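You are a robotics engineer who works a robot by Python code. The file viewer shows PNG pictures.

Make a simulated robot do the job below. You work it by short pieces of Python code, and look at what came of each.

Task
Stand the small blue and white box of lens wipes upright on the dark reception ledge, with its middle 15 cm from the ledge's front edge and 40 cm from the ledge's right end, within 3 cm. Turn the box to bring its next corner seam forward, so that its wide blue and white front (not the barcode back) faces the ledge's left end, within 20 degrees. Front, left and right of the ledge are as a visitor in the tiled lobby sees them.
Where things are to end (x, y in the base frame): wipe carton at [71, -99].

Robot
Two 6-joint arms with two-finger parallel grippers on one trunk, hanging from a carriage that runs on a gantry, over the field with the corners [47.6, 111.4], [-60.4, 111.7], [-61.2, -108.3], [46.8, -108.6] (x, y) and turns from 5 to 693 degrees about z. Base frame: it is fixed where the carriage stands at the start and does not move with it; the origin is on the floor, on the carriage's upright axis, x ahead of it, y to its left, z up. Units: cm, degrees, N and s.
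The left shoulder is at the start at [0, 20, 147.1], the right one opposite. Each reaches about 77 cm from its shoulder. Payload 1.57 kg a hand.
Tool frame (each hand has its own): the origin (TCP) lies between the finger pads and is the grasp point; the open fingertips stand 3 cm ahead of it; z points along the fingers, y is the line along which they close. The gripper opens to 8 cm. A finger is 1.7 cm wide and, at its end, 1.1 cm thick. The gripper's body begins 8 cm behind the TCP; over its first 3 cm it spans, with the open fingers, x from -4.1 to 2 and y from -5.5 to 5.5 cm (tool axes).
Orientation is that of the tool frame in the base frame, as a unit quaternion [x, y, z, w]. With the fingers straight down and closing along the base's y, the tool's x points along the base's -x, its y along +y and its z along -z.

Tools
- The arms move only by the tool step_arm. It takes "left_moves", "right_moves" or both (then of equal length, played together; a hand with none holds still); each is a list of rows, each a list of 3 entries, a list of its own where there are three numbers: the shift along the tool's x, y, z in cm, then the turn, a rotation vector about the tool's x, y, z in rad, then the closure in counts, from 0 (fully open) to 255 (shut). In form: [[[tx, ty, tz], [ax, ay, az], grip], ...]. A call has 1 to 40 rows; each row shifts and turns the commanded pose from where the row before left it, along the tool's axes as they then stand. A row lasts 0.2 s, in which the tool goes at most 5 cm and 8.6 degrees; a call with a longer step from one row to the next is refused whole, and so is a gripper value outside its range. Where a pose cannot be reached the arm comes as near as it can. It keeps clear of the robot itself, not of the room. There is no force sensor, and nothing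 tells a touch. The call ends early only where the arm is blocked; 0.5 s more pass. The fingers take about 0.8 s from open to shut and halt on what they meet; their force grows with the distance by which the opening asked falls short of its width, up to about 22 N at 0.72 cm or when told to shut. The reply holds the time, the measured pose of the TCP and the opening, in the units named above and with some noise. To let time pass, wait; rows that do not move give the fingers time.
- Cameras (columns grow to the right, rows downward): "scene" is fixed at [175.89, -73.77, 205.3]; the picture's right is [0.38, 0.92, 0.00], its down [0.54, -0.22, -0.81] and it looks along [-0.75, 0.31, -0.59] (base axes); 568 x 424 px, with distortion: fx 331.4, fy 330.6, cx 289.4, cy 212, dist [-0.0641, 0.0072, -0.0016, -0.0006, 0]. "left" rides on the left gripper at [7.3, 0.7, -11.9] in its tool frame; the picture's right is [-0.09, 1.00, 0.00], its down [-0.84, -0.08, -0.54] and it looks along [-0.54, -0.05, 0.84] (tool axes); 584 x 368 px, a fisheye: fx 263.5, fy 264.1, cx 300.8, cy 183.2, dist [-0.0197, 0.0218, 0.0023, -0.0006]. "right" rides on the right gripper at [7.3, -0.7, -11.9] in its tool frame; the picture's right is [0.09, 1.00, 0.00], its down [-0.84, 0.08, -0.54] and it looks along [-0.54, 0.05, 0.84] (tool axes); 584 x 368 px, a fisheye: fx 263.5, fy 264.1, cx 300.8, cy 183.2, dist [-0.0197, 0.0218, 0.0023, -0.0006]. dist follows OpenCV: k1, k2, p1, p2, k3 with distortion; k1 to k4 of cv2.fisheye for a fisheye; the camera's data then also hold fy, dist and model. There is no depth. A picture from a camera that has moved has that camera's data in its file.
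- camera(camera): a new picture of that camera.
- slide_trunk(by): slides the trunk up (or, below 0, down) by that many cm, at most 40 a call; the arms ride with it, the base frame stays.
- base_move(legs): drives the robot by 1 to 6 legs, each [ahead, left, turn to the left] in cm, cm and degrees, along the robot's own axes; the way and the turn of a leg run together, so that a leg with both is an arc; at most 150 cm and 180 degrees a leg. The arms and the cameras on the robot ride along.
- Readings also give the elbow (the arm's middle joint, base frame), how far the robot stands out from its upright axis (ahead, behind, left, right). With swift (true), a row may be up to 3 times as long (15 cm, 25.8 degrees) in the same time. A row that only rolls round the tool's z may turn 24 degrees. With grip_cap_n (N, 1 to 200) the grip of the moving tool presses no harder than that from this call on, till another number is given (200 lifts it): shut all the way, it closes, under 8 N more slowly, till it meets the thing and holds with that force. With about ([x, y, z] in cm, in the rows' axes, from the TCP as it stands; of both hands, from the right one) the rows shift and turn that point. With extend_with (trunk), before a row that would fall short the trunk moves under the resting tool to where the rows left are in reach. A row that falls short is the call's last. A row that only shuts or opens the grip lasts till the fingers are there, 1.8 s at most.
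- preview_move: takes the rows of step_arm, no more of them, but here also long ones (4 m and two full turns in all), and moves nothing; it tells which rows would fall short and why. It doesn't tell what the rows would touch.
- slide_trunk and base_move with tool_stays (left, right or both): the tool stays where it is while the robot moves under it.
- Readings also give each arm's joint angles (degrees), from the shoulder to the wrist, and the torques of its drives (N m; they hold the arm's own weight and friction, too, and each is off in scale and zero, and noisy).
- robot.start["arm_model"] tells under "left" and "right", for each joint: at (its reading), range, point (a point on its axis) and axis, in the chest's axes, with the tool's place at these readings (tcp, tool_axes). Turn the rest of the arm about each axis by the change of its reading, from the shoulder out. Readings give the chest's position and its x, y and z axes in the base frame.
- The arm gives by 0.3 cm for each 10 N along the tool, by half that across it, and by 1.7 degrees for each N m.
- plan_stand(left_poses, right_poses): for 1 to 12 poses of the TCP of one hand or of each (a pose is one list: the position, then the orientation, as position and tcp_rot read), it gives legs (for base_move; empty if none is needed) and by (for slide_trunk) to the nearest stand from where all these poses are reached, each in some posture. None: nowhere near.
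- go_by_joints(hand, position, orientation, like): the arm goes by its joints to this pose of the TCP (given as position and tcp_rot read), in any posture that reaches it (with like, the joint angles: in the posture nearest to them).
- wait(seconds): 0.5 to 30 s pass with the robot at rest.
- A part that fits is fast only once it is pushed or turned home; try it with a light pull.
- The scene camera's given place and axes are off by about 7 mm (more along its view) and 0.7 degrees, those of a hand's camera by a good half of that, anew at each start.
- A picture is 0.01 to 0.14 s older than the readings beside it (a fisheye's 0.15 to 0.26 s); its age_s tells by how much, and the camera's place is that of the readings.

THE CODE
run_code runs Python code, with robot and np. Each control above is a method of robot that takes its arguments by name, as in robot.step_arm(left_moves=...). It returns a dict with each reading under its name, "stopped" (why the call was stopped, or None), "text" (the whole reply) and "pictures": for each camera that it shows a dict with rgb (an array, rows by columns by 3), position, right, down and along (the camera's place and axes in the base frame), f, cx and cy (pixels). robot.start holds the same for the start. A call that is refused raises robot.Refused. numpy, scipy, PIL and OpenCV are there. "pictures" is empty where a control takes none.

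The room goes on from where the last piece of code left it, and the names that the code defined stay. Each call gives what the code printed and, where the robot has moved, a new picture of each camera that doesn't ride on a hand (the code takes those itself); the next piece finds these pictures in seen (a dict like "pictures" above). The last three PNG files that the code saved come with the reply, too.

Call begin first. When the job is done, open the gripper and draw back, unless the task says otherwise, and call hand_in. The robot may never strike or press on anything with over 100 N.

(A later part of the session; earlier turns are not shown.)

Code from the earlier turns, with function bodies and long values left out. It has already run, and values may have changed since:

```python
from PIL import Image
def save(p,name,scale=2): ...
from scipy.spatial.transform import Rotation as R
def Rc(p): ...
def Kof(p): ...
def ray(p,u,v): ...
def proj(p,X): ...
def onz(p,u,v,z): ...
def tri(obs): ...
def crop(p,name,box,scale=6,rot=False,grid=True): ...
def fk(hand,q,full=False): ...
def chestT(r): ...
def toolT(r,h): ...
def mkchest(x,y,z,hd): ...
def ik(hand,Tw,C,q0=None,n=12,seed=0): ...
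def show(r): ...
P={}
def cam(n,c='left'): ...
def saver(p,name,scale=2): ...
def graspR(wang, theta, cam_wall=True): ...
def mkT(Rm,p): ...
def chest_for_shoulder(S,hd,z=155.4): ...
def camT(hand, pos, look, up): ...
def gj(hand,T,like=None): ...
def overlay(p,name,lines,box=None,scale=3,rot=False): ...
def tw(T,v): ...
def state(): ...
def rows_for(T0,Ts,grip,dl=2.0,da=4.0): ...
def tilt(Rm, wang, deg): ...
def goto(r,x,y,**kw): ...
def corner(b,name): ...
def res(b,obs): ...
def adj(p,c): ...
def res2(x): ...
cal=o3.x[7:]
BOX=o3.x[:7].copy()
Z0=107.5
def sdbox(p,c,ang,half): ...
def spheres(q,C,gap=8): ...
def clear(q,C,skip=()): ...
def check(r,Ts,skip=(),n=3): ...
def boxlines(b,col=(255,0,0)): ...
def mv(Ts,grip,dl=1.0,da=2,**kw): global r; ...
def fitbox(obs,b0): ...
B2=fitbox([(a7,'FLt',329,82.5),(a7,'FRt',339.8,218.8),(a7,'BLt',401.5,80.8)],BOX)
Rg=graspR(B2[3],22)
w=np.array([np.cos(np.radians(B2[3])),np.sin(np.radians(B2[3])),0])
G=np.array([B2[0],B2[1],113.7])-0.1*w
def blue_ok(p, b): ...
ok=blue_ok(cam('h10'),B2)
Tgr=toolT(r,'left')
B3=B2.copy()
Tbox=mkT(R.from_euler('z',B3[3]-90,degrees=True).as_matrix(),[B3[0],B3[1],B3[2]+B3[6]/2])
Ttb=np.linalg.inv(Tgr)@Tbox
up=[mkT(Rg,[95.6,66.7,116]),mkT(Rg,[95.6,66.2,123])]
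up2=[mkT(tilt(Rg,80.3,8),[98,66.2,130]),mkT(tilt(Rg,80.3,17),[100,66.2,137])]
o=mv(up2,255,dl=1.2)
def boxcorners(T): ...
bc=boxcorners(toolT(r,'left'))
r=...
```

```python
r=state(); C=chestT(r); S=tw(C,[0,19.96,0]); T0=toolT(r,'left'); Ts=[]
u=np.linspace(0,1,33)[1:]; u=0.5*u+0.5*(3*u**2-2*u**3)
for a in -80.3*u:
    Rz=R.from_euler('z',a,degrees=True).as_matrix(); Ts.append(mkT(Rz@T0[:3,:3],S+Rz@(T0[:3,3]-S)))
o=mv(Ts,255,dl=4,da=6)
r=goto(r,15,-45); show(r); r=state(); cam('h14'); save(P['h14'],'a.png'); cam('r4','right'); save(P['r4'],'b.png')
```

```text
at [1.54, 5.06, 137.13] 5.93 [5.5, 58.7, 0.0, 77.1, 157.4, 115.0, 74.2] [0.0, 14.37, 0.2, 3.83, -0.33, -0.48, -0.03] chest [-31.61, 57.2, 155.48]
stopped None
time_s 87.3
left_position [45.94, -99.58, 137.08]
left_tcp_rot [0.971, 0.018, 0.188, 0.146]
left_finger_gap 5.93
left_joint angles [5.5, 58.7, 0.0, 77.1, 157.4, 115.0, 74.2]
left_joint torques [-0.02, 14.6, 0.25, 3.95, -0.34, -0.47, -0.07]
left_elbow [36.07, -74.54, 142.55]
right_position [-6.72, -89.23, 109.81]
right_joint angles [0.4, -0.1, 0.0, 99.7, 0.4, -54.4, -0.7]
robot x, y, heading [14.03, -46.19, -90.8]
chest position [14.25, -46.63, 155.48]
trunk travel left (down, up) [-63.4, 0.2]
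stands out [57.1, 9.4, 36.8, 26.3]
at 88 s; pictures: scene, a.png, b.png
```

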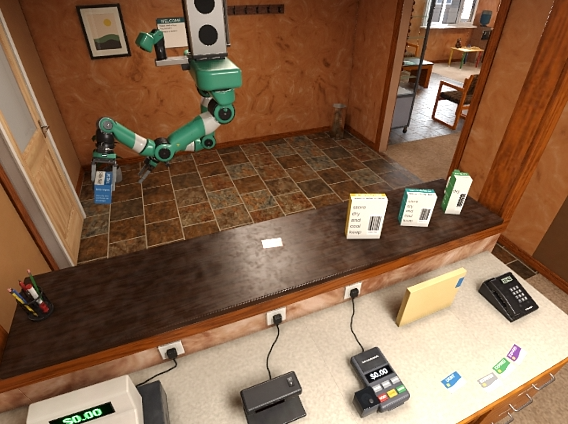

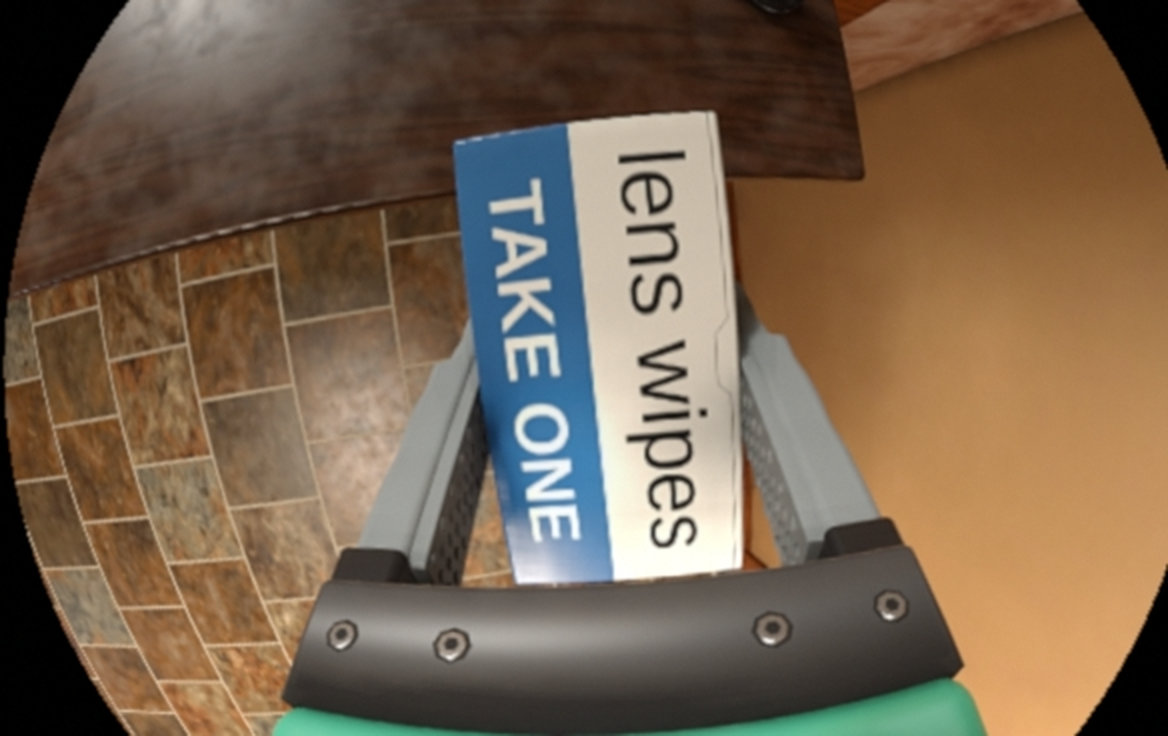

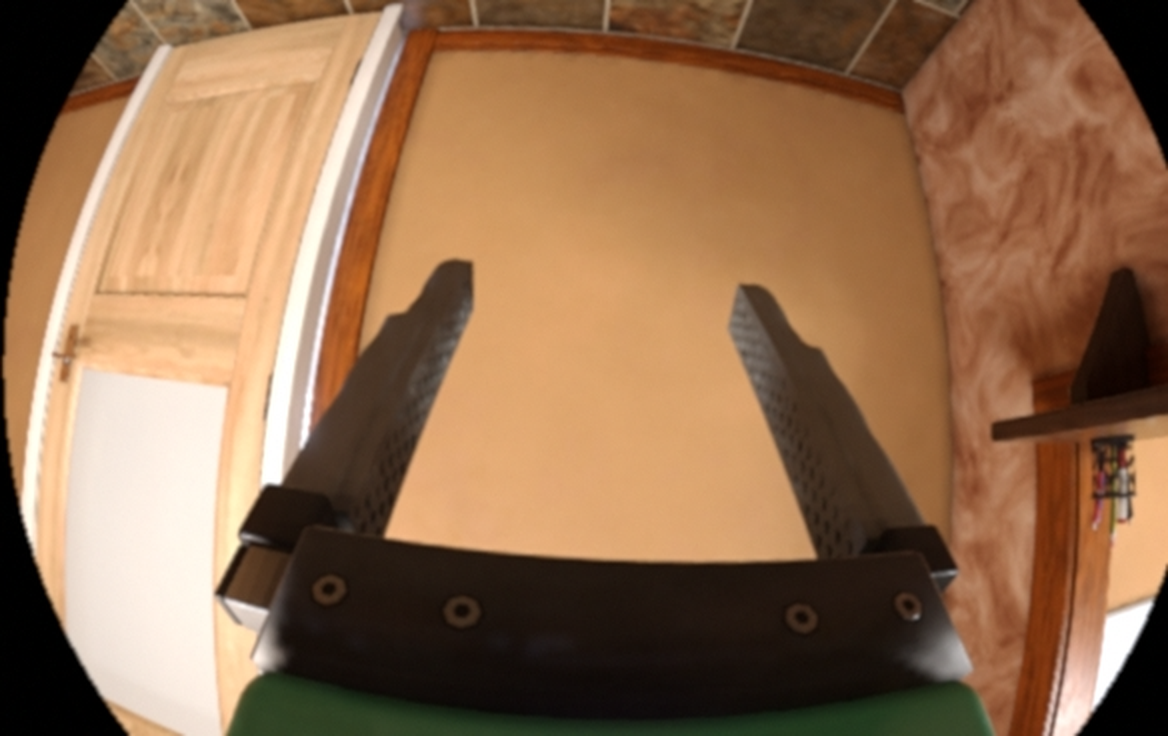

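```python
r=goto(r,38,-50.3); print(r['stopped']); r=state(); show(r); cam('h15'); save(P['h15'],'a.png')
a14=adj(P['h14'],cal)
print('corner',onz(a14,864/2,179/2,Z0),'end',onz(a14,835/2,5/2,Z0),'front',[onz(a14,u/2,v/2,Z0) for u,v in [(740,178),(440,193),(280,221),(100,268)]])
```

```text
None
stopped None
time_s 90.2
left_position [69.38, -102.85, 137.15]
left_tcp_rot [0.971, 0.018, 0.188, 0.146]
left_finger_gap 5.93
left_joint angles [5.5, 58.6, 0.0, 77.1, 157.4, 115.0, 74.2]
left_joint torques [-0.04, 15.0, 0.18, 3.6, -0.31, -0.45, -0.04]
left_elbow [59.74, -77.81, 142.7]
right_position [16.75, -92.63, 109.86]
right_joint angles [0.4, -0.2, 0.0, 99.7, 0.4, -54.4, -0.7]
robot x, y, heading [37.28, -50.1, -91.2]
chest position [37.48, -50.13, 155.5]
trunk travel left (down, up) [-63.4, 0.2]
stands out [57.1, 9.4, 36.8, 26.3]
corner [  55.64 -137.93  107.5 ] end [  76.64 -138.34  107.5 ] front [array([  55.4 , -121.79,  107.5 ]), array([ 55.9 , -95.02, 107.5 ]), array([ 55.92, -81.37, 107.5 ]), array([ 55.88, -62.05, 107.5 ])]
at 90 s; pictures: scene, a.png
```

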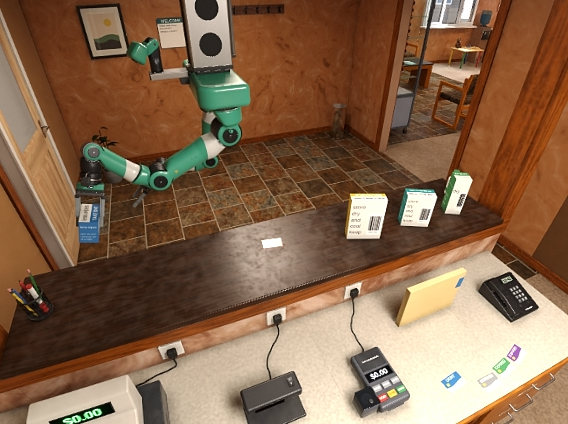

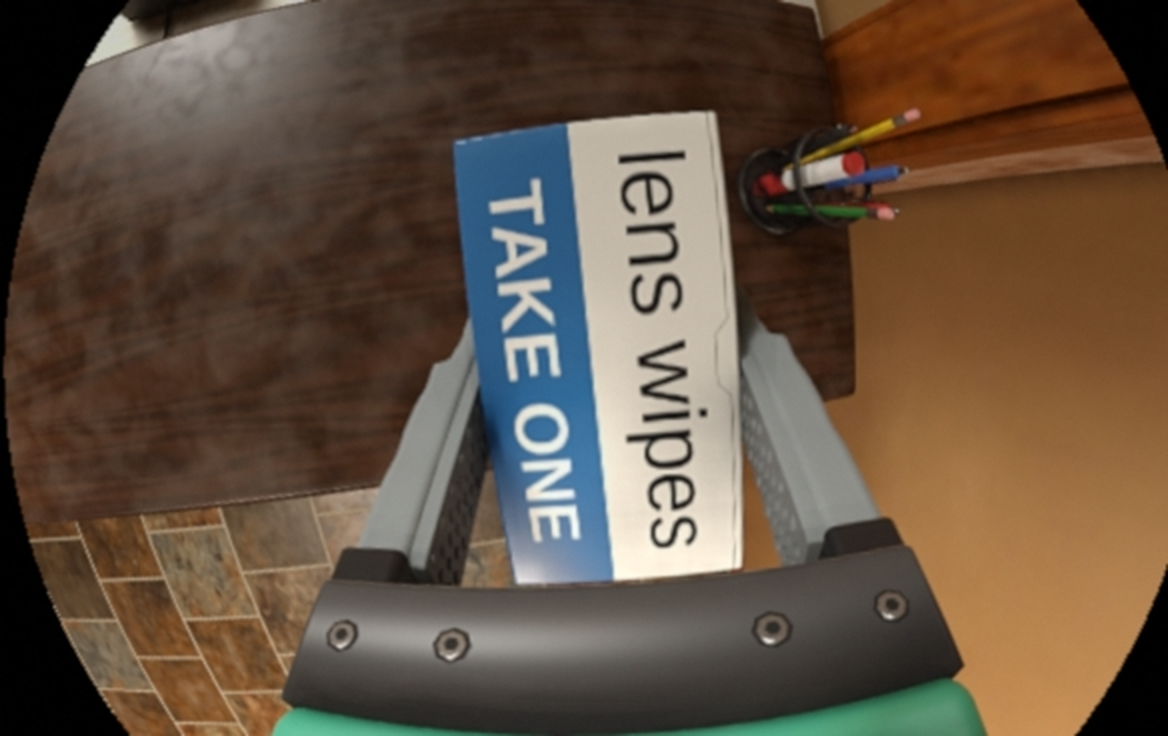

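```python
a15=adj(P['h15'],cal)
print('corner',onz(a15,855/2,393/2,Z0),'end',onz(a15,849/2,230/2,Z0),'front',[onz(a15,u/2,v/2,Z0) for u,v in [(370,489),(200,509)]])
Tb=mkT(R.from_euler('z',-90,degrees=True).as_matrix(),[70.9,-98.7,Tbox[2,3]])
Tp=Tb@np.linalg.inv(Ttb); print(Tp)
Rp=Tp[:3,:3]; pp=Tp[:3,3]
path=[mkT(tilt(Rp,0,8),[70.2,-101,130]),mkT(Rp,pp+[0,0,9]),mkT(Rp,pp+[0,0,1.5])]
check(r,path+[Tp],skip=('wipes',),n=2)
rows=rows_for(toolT(r,'left'),path,255,dl=1.2,da=2); pv=robot.preview_move(left_moves=rows); print(pv['text'])
if 'every row' in pv['text']:
    mv(path,255,dl=1.2); cam('h16'); save(P['h16'],'a.png')
    print(toolT(r,'left')@Ttb); print(boxcorners(toolT(r,'left')))
```

```text
corner [  55.91 -137.97  107.5 ] end [  73.45 -138.14  107.5 ] front [array([ 55.92, -88.49, 107.5 ]), array([ 56.08, -70.95, 107.5 ])]
[[  0.93  -0.     0.37  70.65]
 [ -0.    -1.     0.01 -98.79]
 [  0.37  -0.01  -0.93 113.68]
 [  0.     0.     0.     1.  ]]
[  69.79 -101.92  133.57] [  6.  56.   0.  74. 157. 114.  75.] 0.0 {}
[  70.2 -101.   130. ] [  6.  54.   0.  69. 157. 112.  75.] 0.0 {}
[ 70.43 -99.89 126.34] [  6.  52.   0.  65. 157. 110.  76.] 0.0 {}
[ 70.65 -98.79 122.68] [  7.  50.   0.  60. 157. 107.  77.] 0.0 {}
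[ 70.65 -98.79 118.93] [  7.  49.   0.  53. 158. 100.  80.] 0.0 {}
[ 70.65 -98.79 115.18] [  7.  49.   0.  44. 158.  91.  83.] 0.0 {'ledge': (5.1, 'finger')}
[ 70.65 -98.79 114.43] [  7.  49.   0.  42. 158.  89.  84.] 0.0 {'ledge': (4.3, 'finger')}
[ 70.65 -98.79 113.68] [  7.  50.   0.  39. 158.  87.  85.] 0.0 {'ledge': (3.6, 'finger')}
every row is in reach
at [70.73, -98.92, 115.27] 5.93 [6.8, 49.0, 0.0, 44.1, 158.1, 91.0, 83.3] [-0.01, 14.24, 0.2, 4.02, -0.52, -0.02, -0.05] chest [37.5, -50.14, 155.5]
[[  0.     1.    -0.    70.98]
 [ -1.     0.     0.   -98.84]
 [  0.     0.     1.   113.33]
 [  0.     0.     0.     1.  ]]
[[  65.49  -95.82  109.09]
 [  65.47  -95.8   117.53]
 [  76.49  -95.82  109.11]
 [  76.47  -95.8   117.55]
 [  65.49 -101.88  109.11]
 [  65.47 -101.86  117.55]
 [  76.49 -101.88  109.13]
 [  76.47 -101.86  117.57]]
at 95 s; pictures: scene, a.png
```

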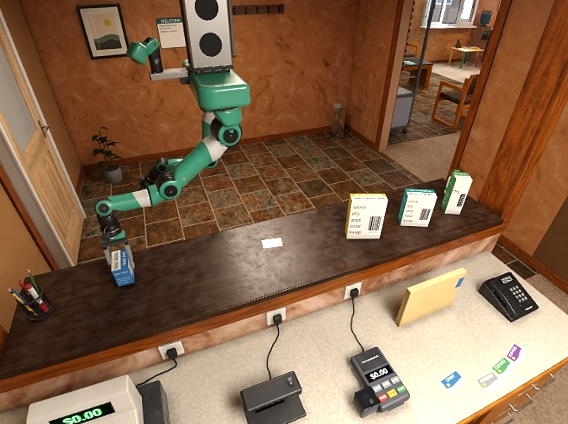

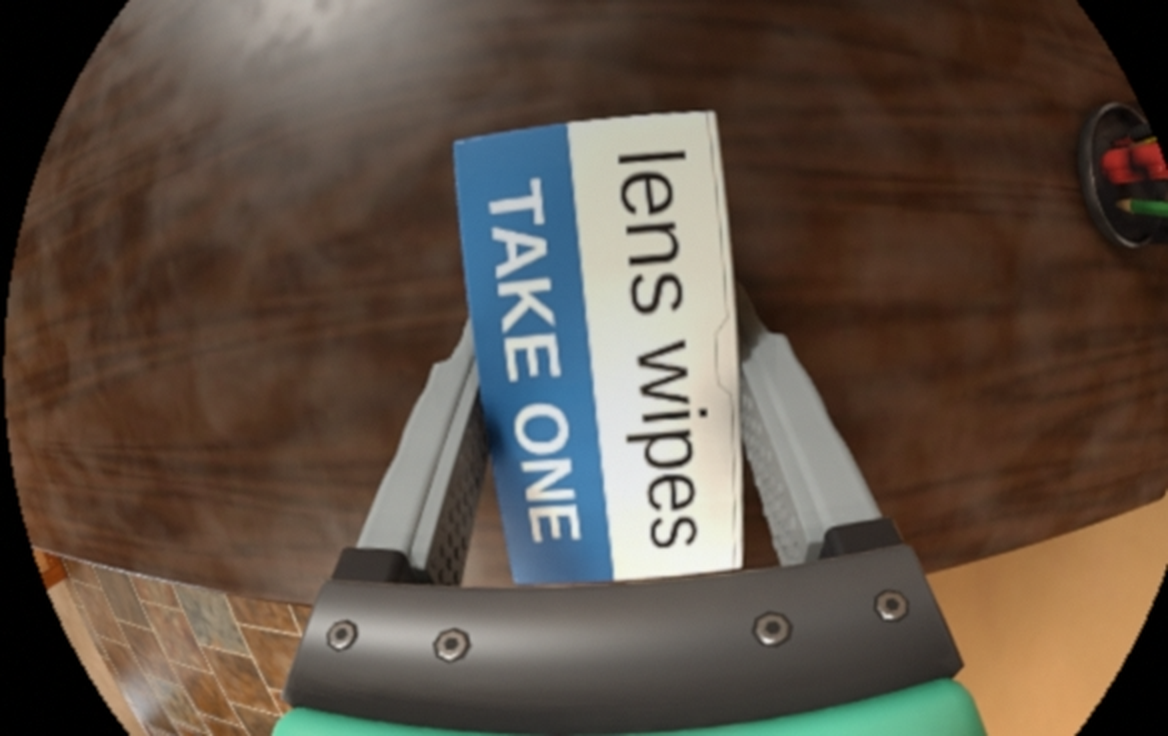

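```python
down=toolT(r,'left')[:3,:3].T@np.array([0,0,-1.])
for d in ([0.4,0.4,0.3],[0.25],[0.25],[0.2]):
    o=robot.step_arm(left_moves=[[[float(v) for v in down*x],[0,0,0],255] for x in d]); r=state()
    print(o['stopped'],r['left_position'],r['left_joint torques'],r['left_finger_gap'])
    if o['stopped'] or r['left_joint torques'][1]<12.7: break
cam('h17'); save(P['h17'],'a.png'); crop(cam('s3','scene'),'c.png',(80,215,170,305),10)
```

```text
None [70.63, -98.91, 114.18] [0.12, 14.67, 0.14, 3.94, -0.49, -0.02, -0.04] 5.93
None [70.75, -98.88, 113.73] [0.06, 14.16, 0.13, 3.98, -0.51, -0.03, -0.06] 5.93
None [70.8, -98.88, 113.62] [-0.23, 13.04, 0.2, 3.55, -0.19, -0.34, -0.03] 5.93
None [70.76, -99.05, 113.74] [-0.22, 11.75, 0.22, 2.81, 0.14, -0.8, 0.01] 5.9
at 100 s; pictures: scene, a.png, c.png
```

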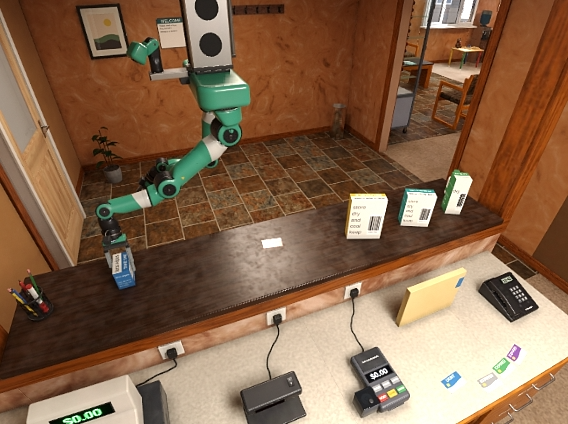

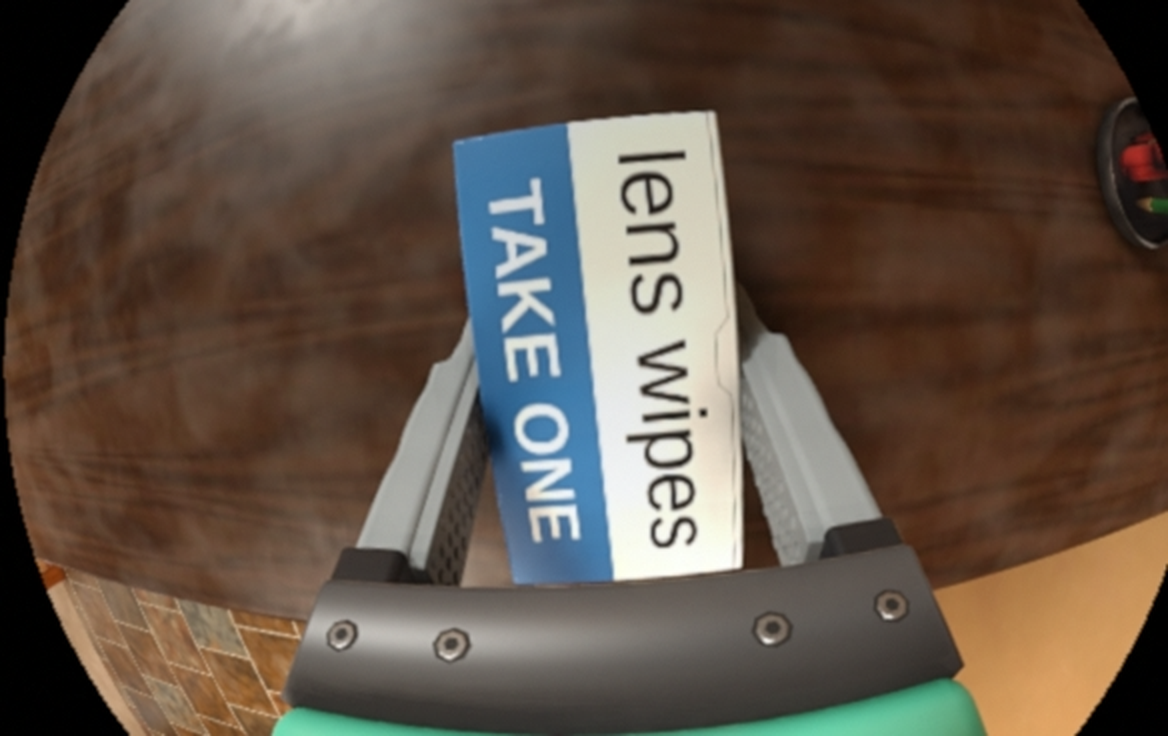

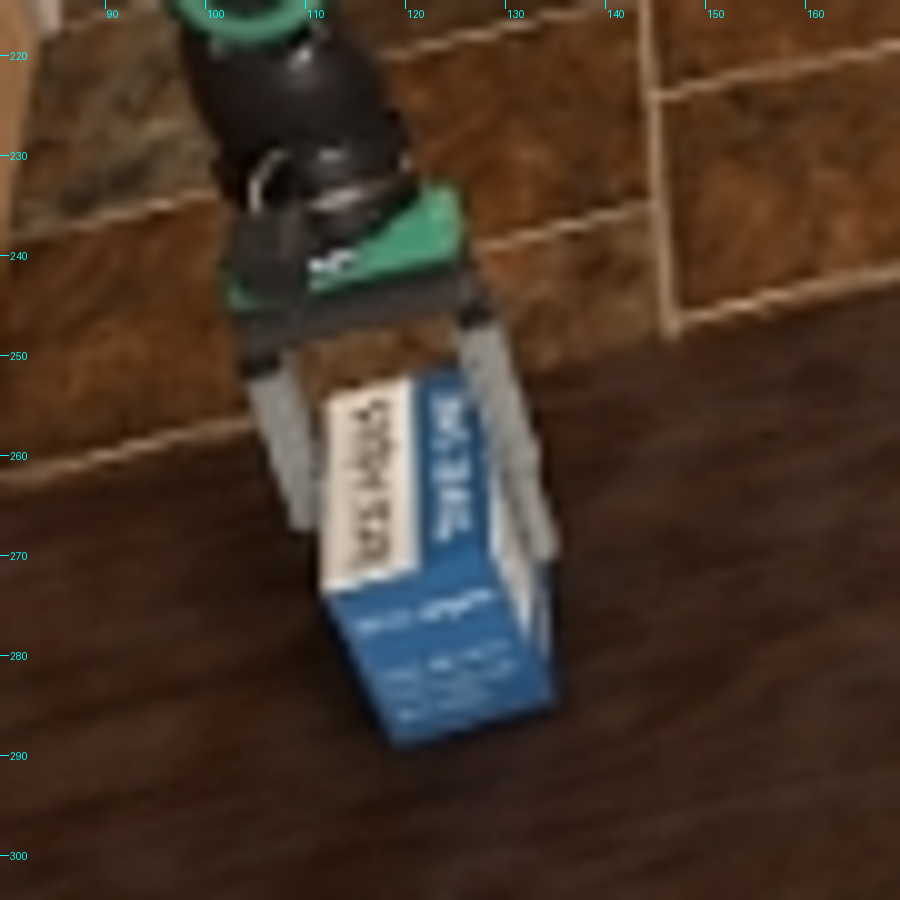

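```python
robot.step_arm(left_moves=[[[float(v) for v in -down*0.25],[0,0,0],255]])
robot.step_arm(left_moves=[[[0,0,0],[0,0,0],g] for g in (70,55,40,20,0,0,0)]); r=state(); print(r['left_finger_gap'],r['left_position'],r['left_joint torques'])
if r['left_finger_gap']>7.7:
    p0=np.array(r['left_position'])
    mv([mkT(Rp,p0+[0,0,9])],0,dl=0.8); cam('h18')
    mv([mkT(tilt(Rp,0,8),[70.2,-101,130])],0,dl=1.2); cam('h19')
    BT=BOX.copy(); BT[0],BT[1],BT[3]=71,-99,0
    overlay(adj(P['h18'],cal),'a.png',boxlines(BT),scale=2); overlay(adj(P['h19'],cal),'b.png',boxlines(BT),scale=2)
```

```text
7.97 [70.79, -99.05, 113.67] [-0.05, 14.06, 0.23, 3.73, -0.39, -0.01, -0.04]
at [70.63, -98.91, 122.64] 7.97 [6.6, 51.0, 0.0, 58.0, 157.0, 106.0, 77.2] [-0.1, 14.26, 0.23, 3.72, -0.39, -0.09, -0.04] chest [37.48, -50.14, 155.58]
at [70.24, -101.03, 130.08] 7.97 [6.3, 54.3, 0.0, 69.5, 157.1, 112.2, 75.2] [-0.05, 14.17, 0.22, 3.63, -0.33, -0.24, -0.03] chest [37.48, -50.14, 155.58]
at 109 s; pictures: scene, a.png, b.png
```

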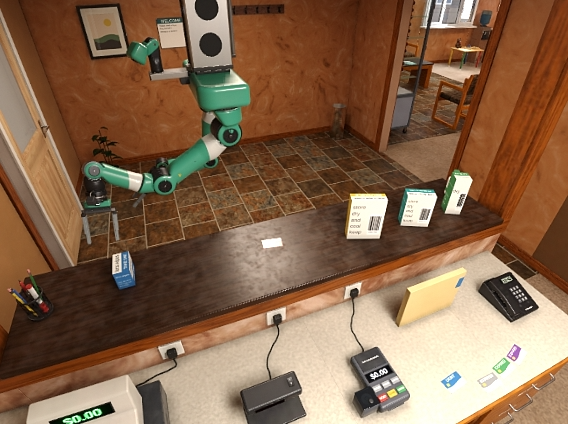

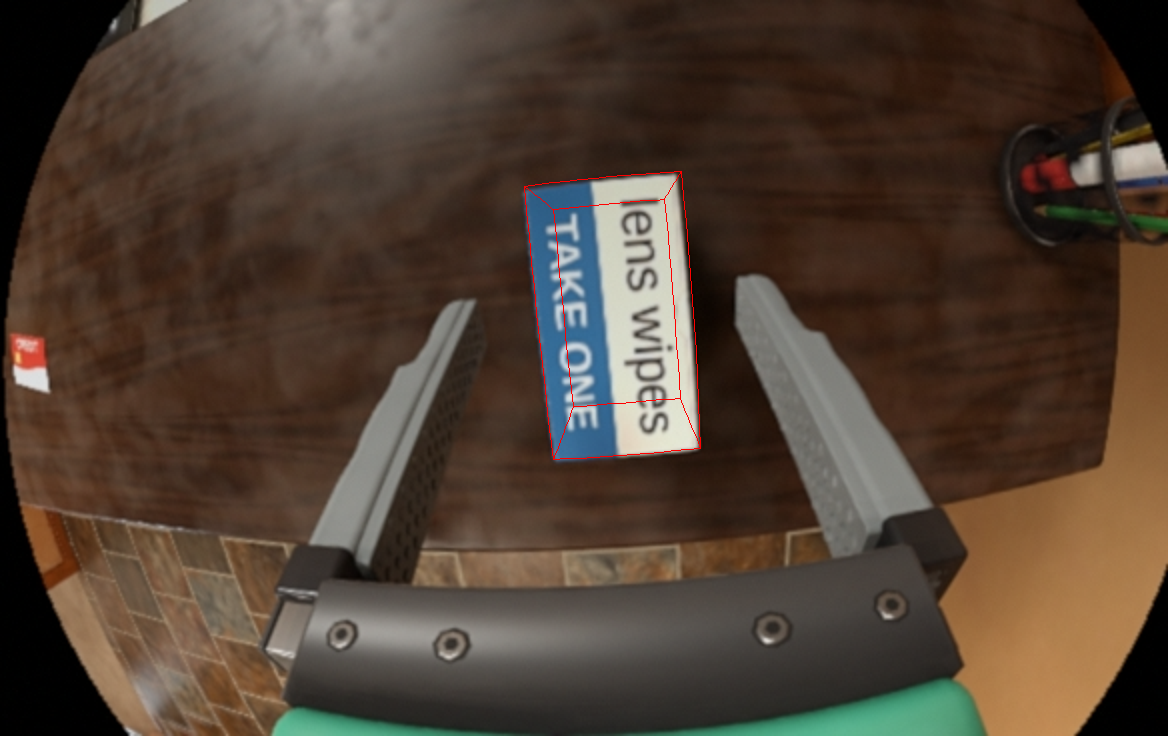

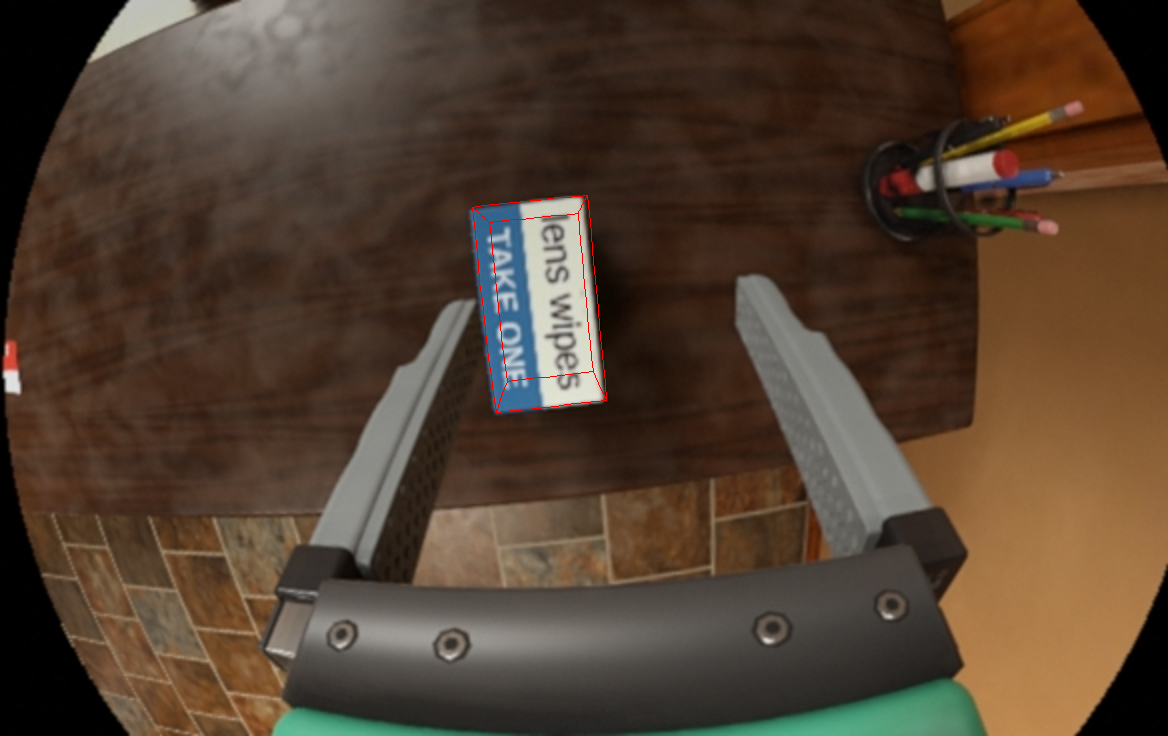

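```python
a19=adj(P['h19'],cal)
Bf=fitbox([(a19,'FLt',471/2,208/2),(a19,'BLt',586/2,196/2),(a19,'FRt',496/2,413/2),(a19,'BRt',606/2,401/2)],BT)
fe=onz(a19,550/2,499/2,Z0); re=onz(a19,978/2,300/2,Z0); print('from front',Bf[0]-fe[0],'from right end',Bf[1]-re[1])
r=goto(r,12,-20); print(r['stopped'],r['left_position']); r=robot.wait(seconds=3)
cam('h20'); overlay(adj(P['h20'],cal),'a.png',boxlines(BT),scale=2)
cam('s4','scene')
im=np.vstack([P['s0']['rgb'][150:340],P['s4']['rgb'][150:340]]); Image.fromarray(im.astype(np.uint8)).resize((568*2,380*2),Image.LANCZOS).save('b.png')
```

```text
fit [ 70.91 -98.99 107.52   0.29  11.     6.04   8.43] 0.15826045015788656
from front 14.688556111192682 from right end 38.9371490710745
None [45.42, -70.64, 130.26]
at 115 s; pictures: scene, a.png, b.png
```

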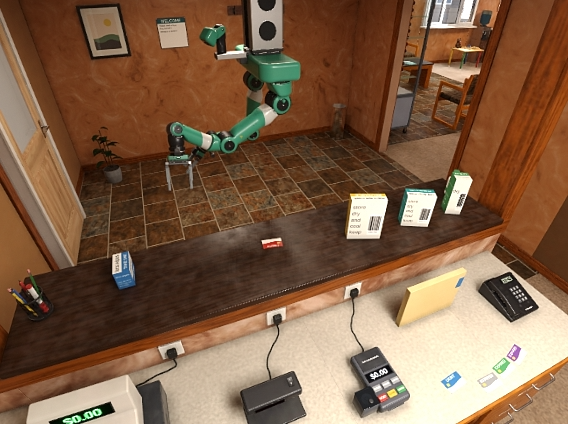

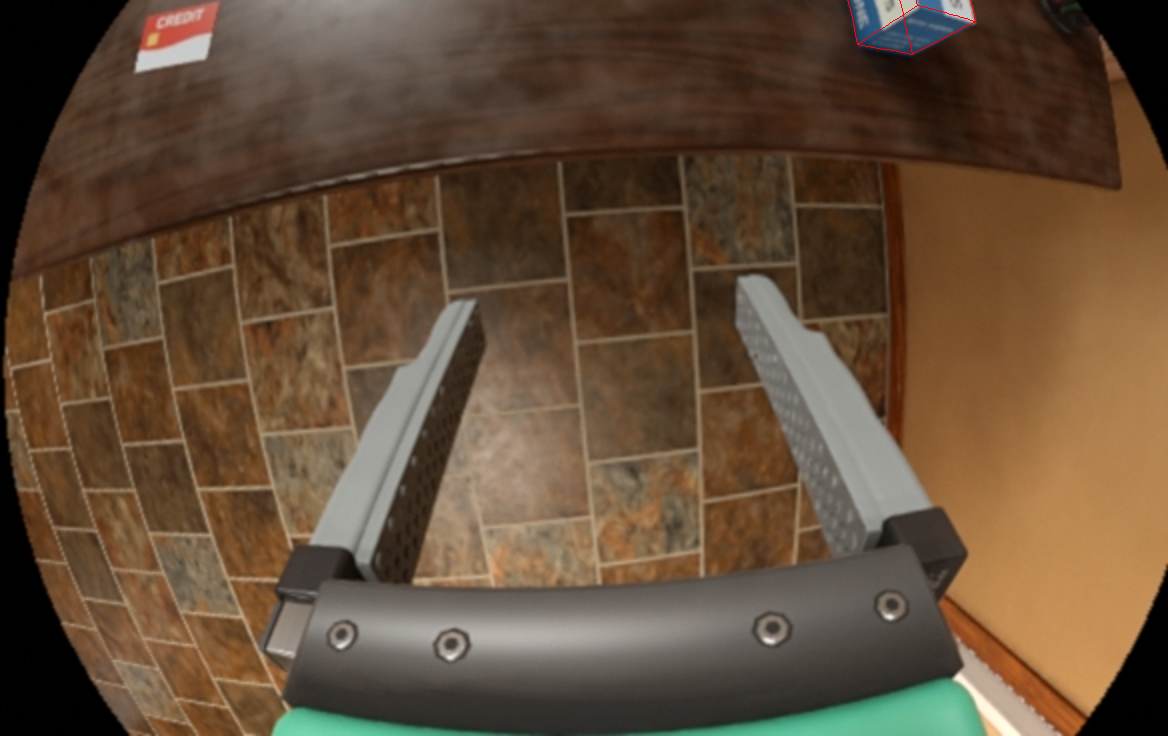

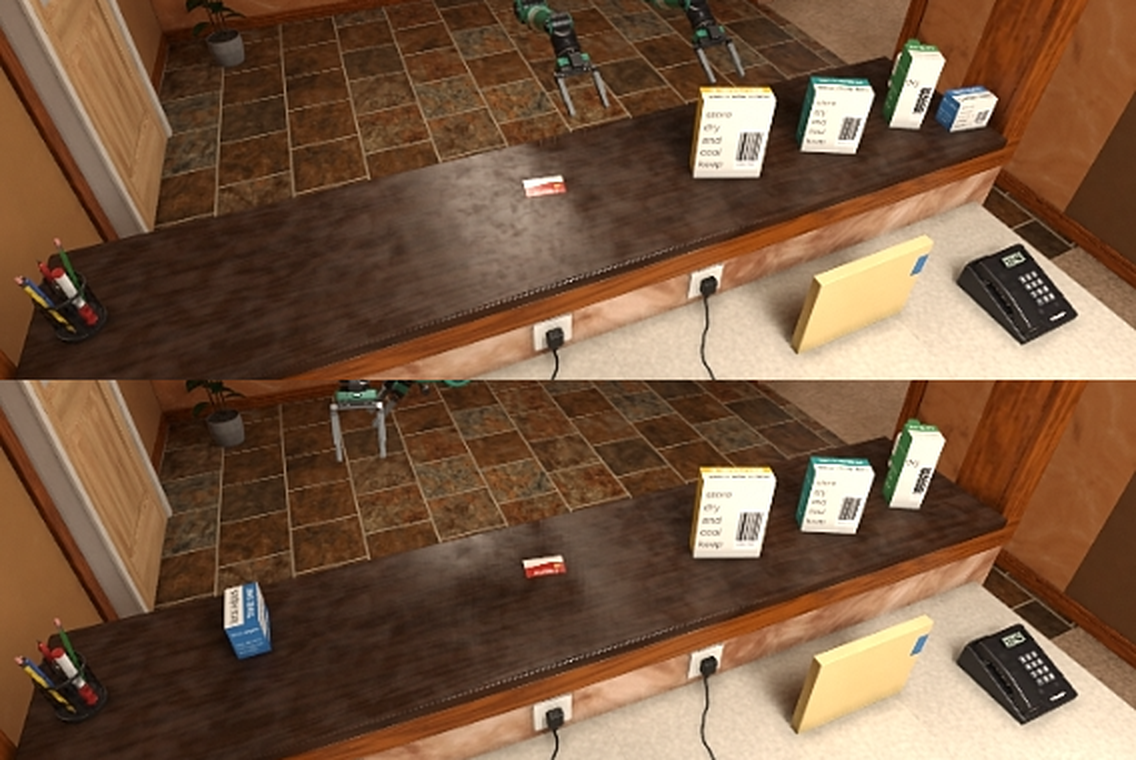

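Request:
hand_in()

```text
Handed in.
```

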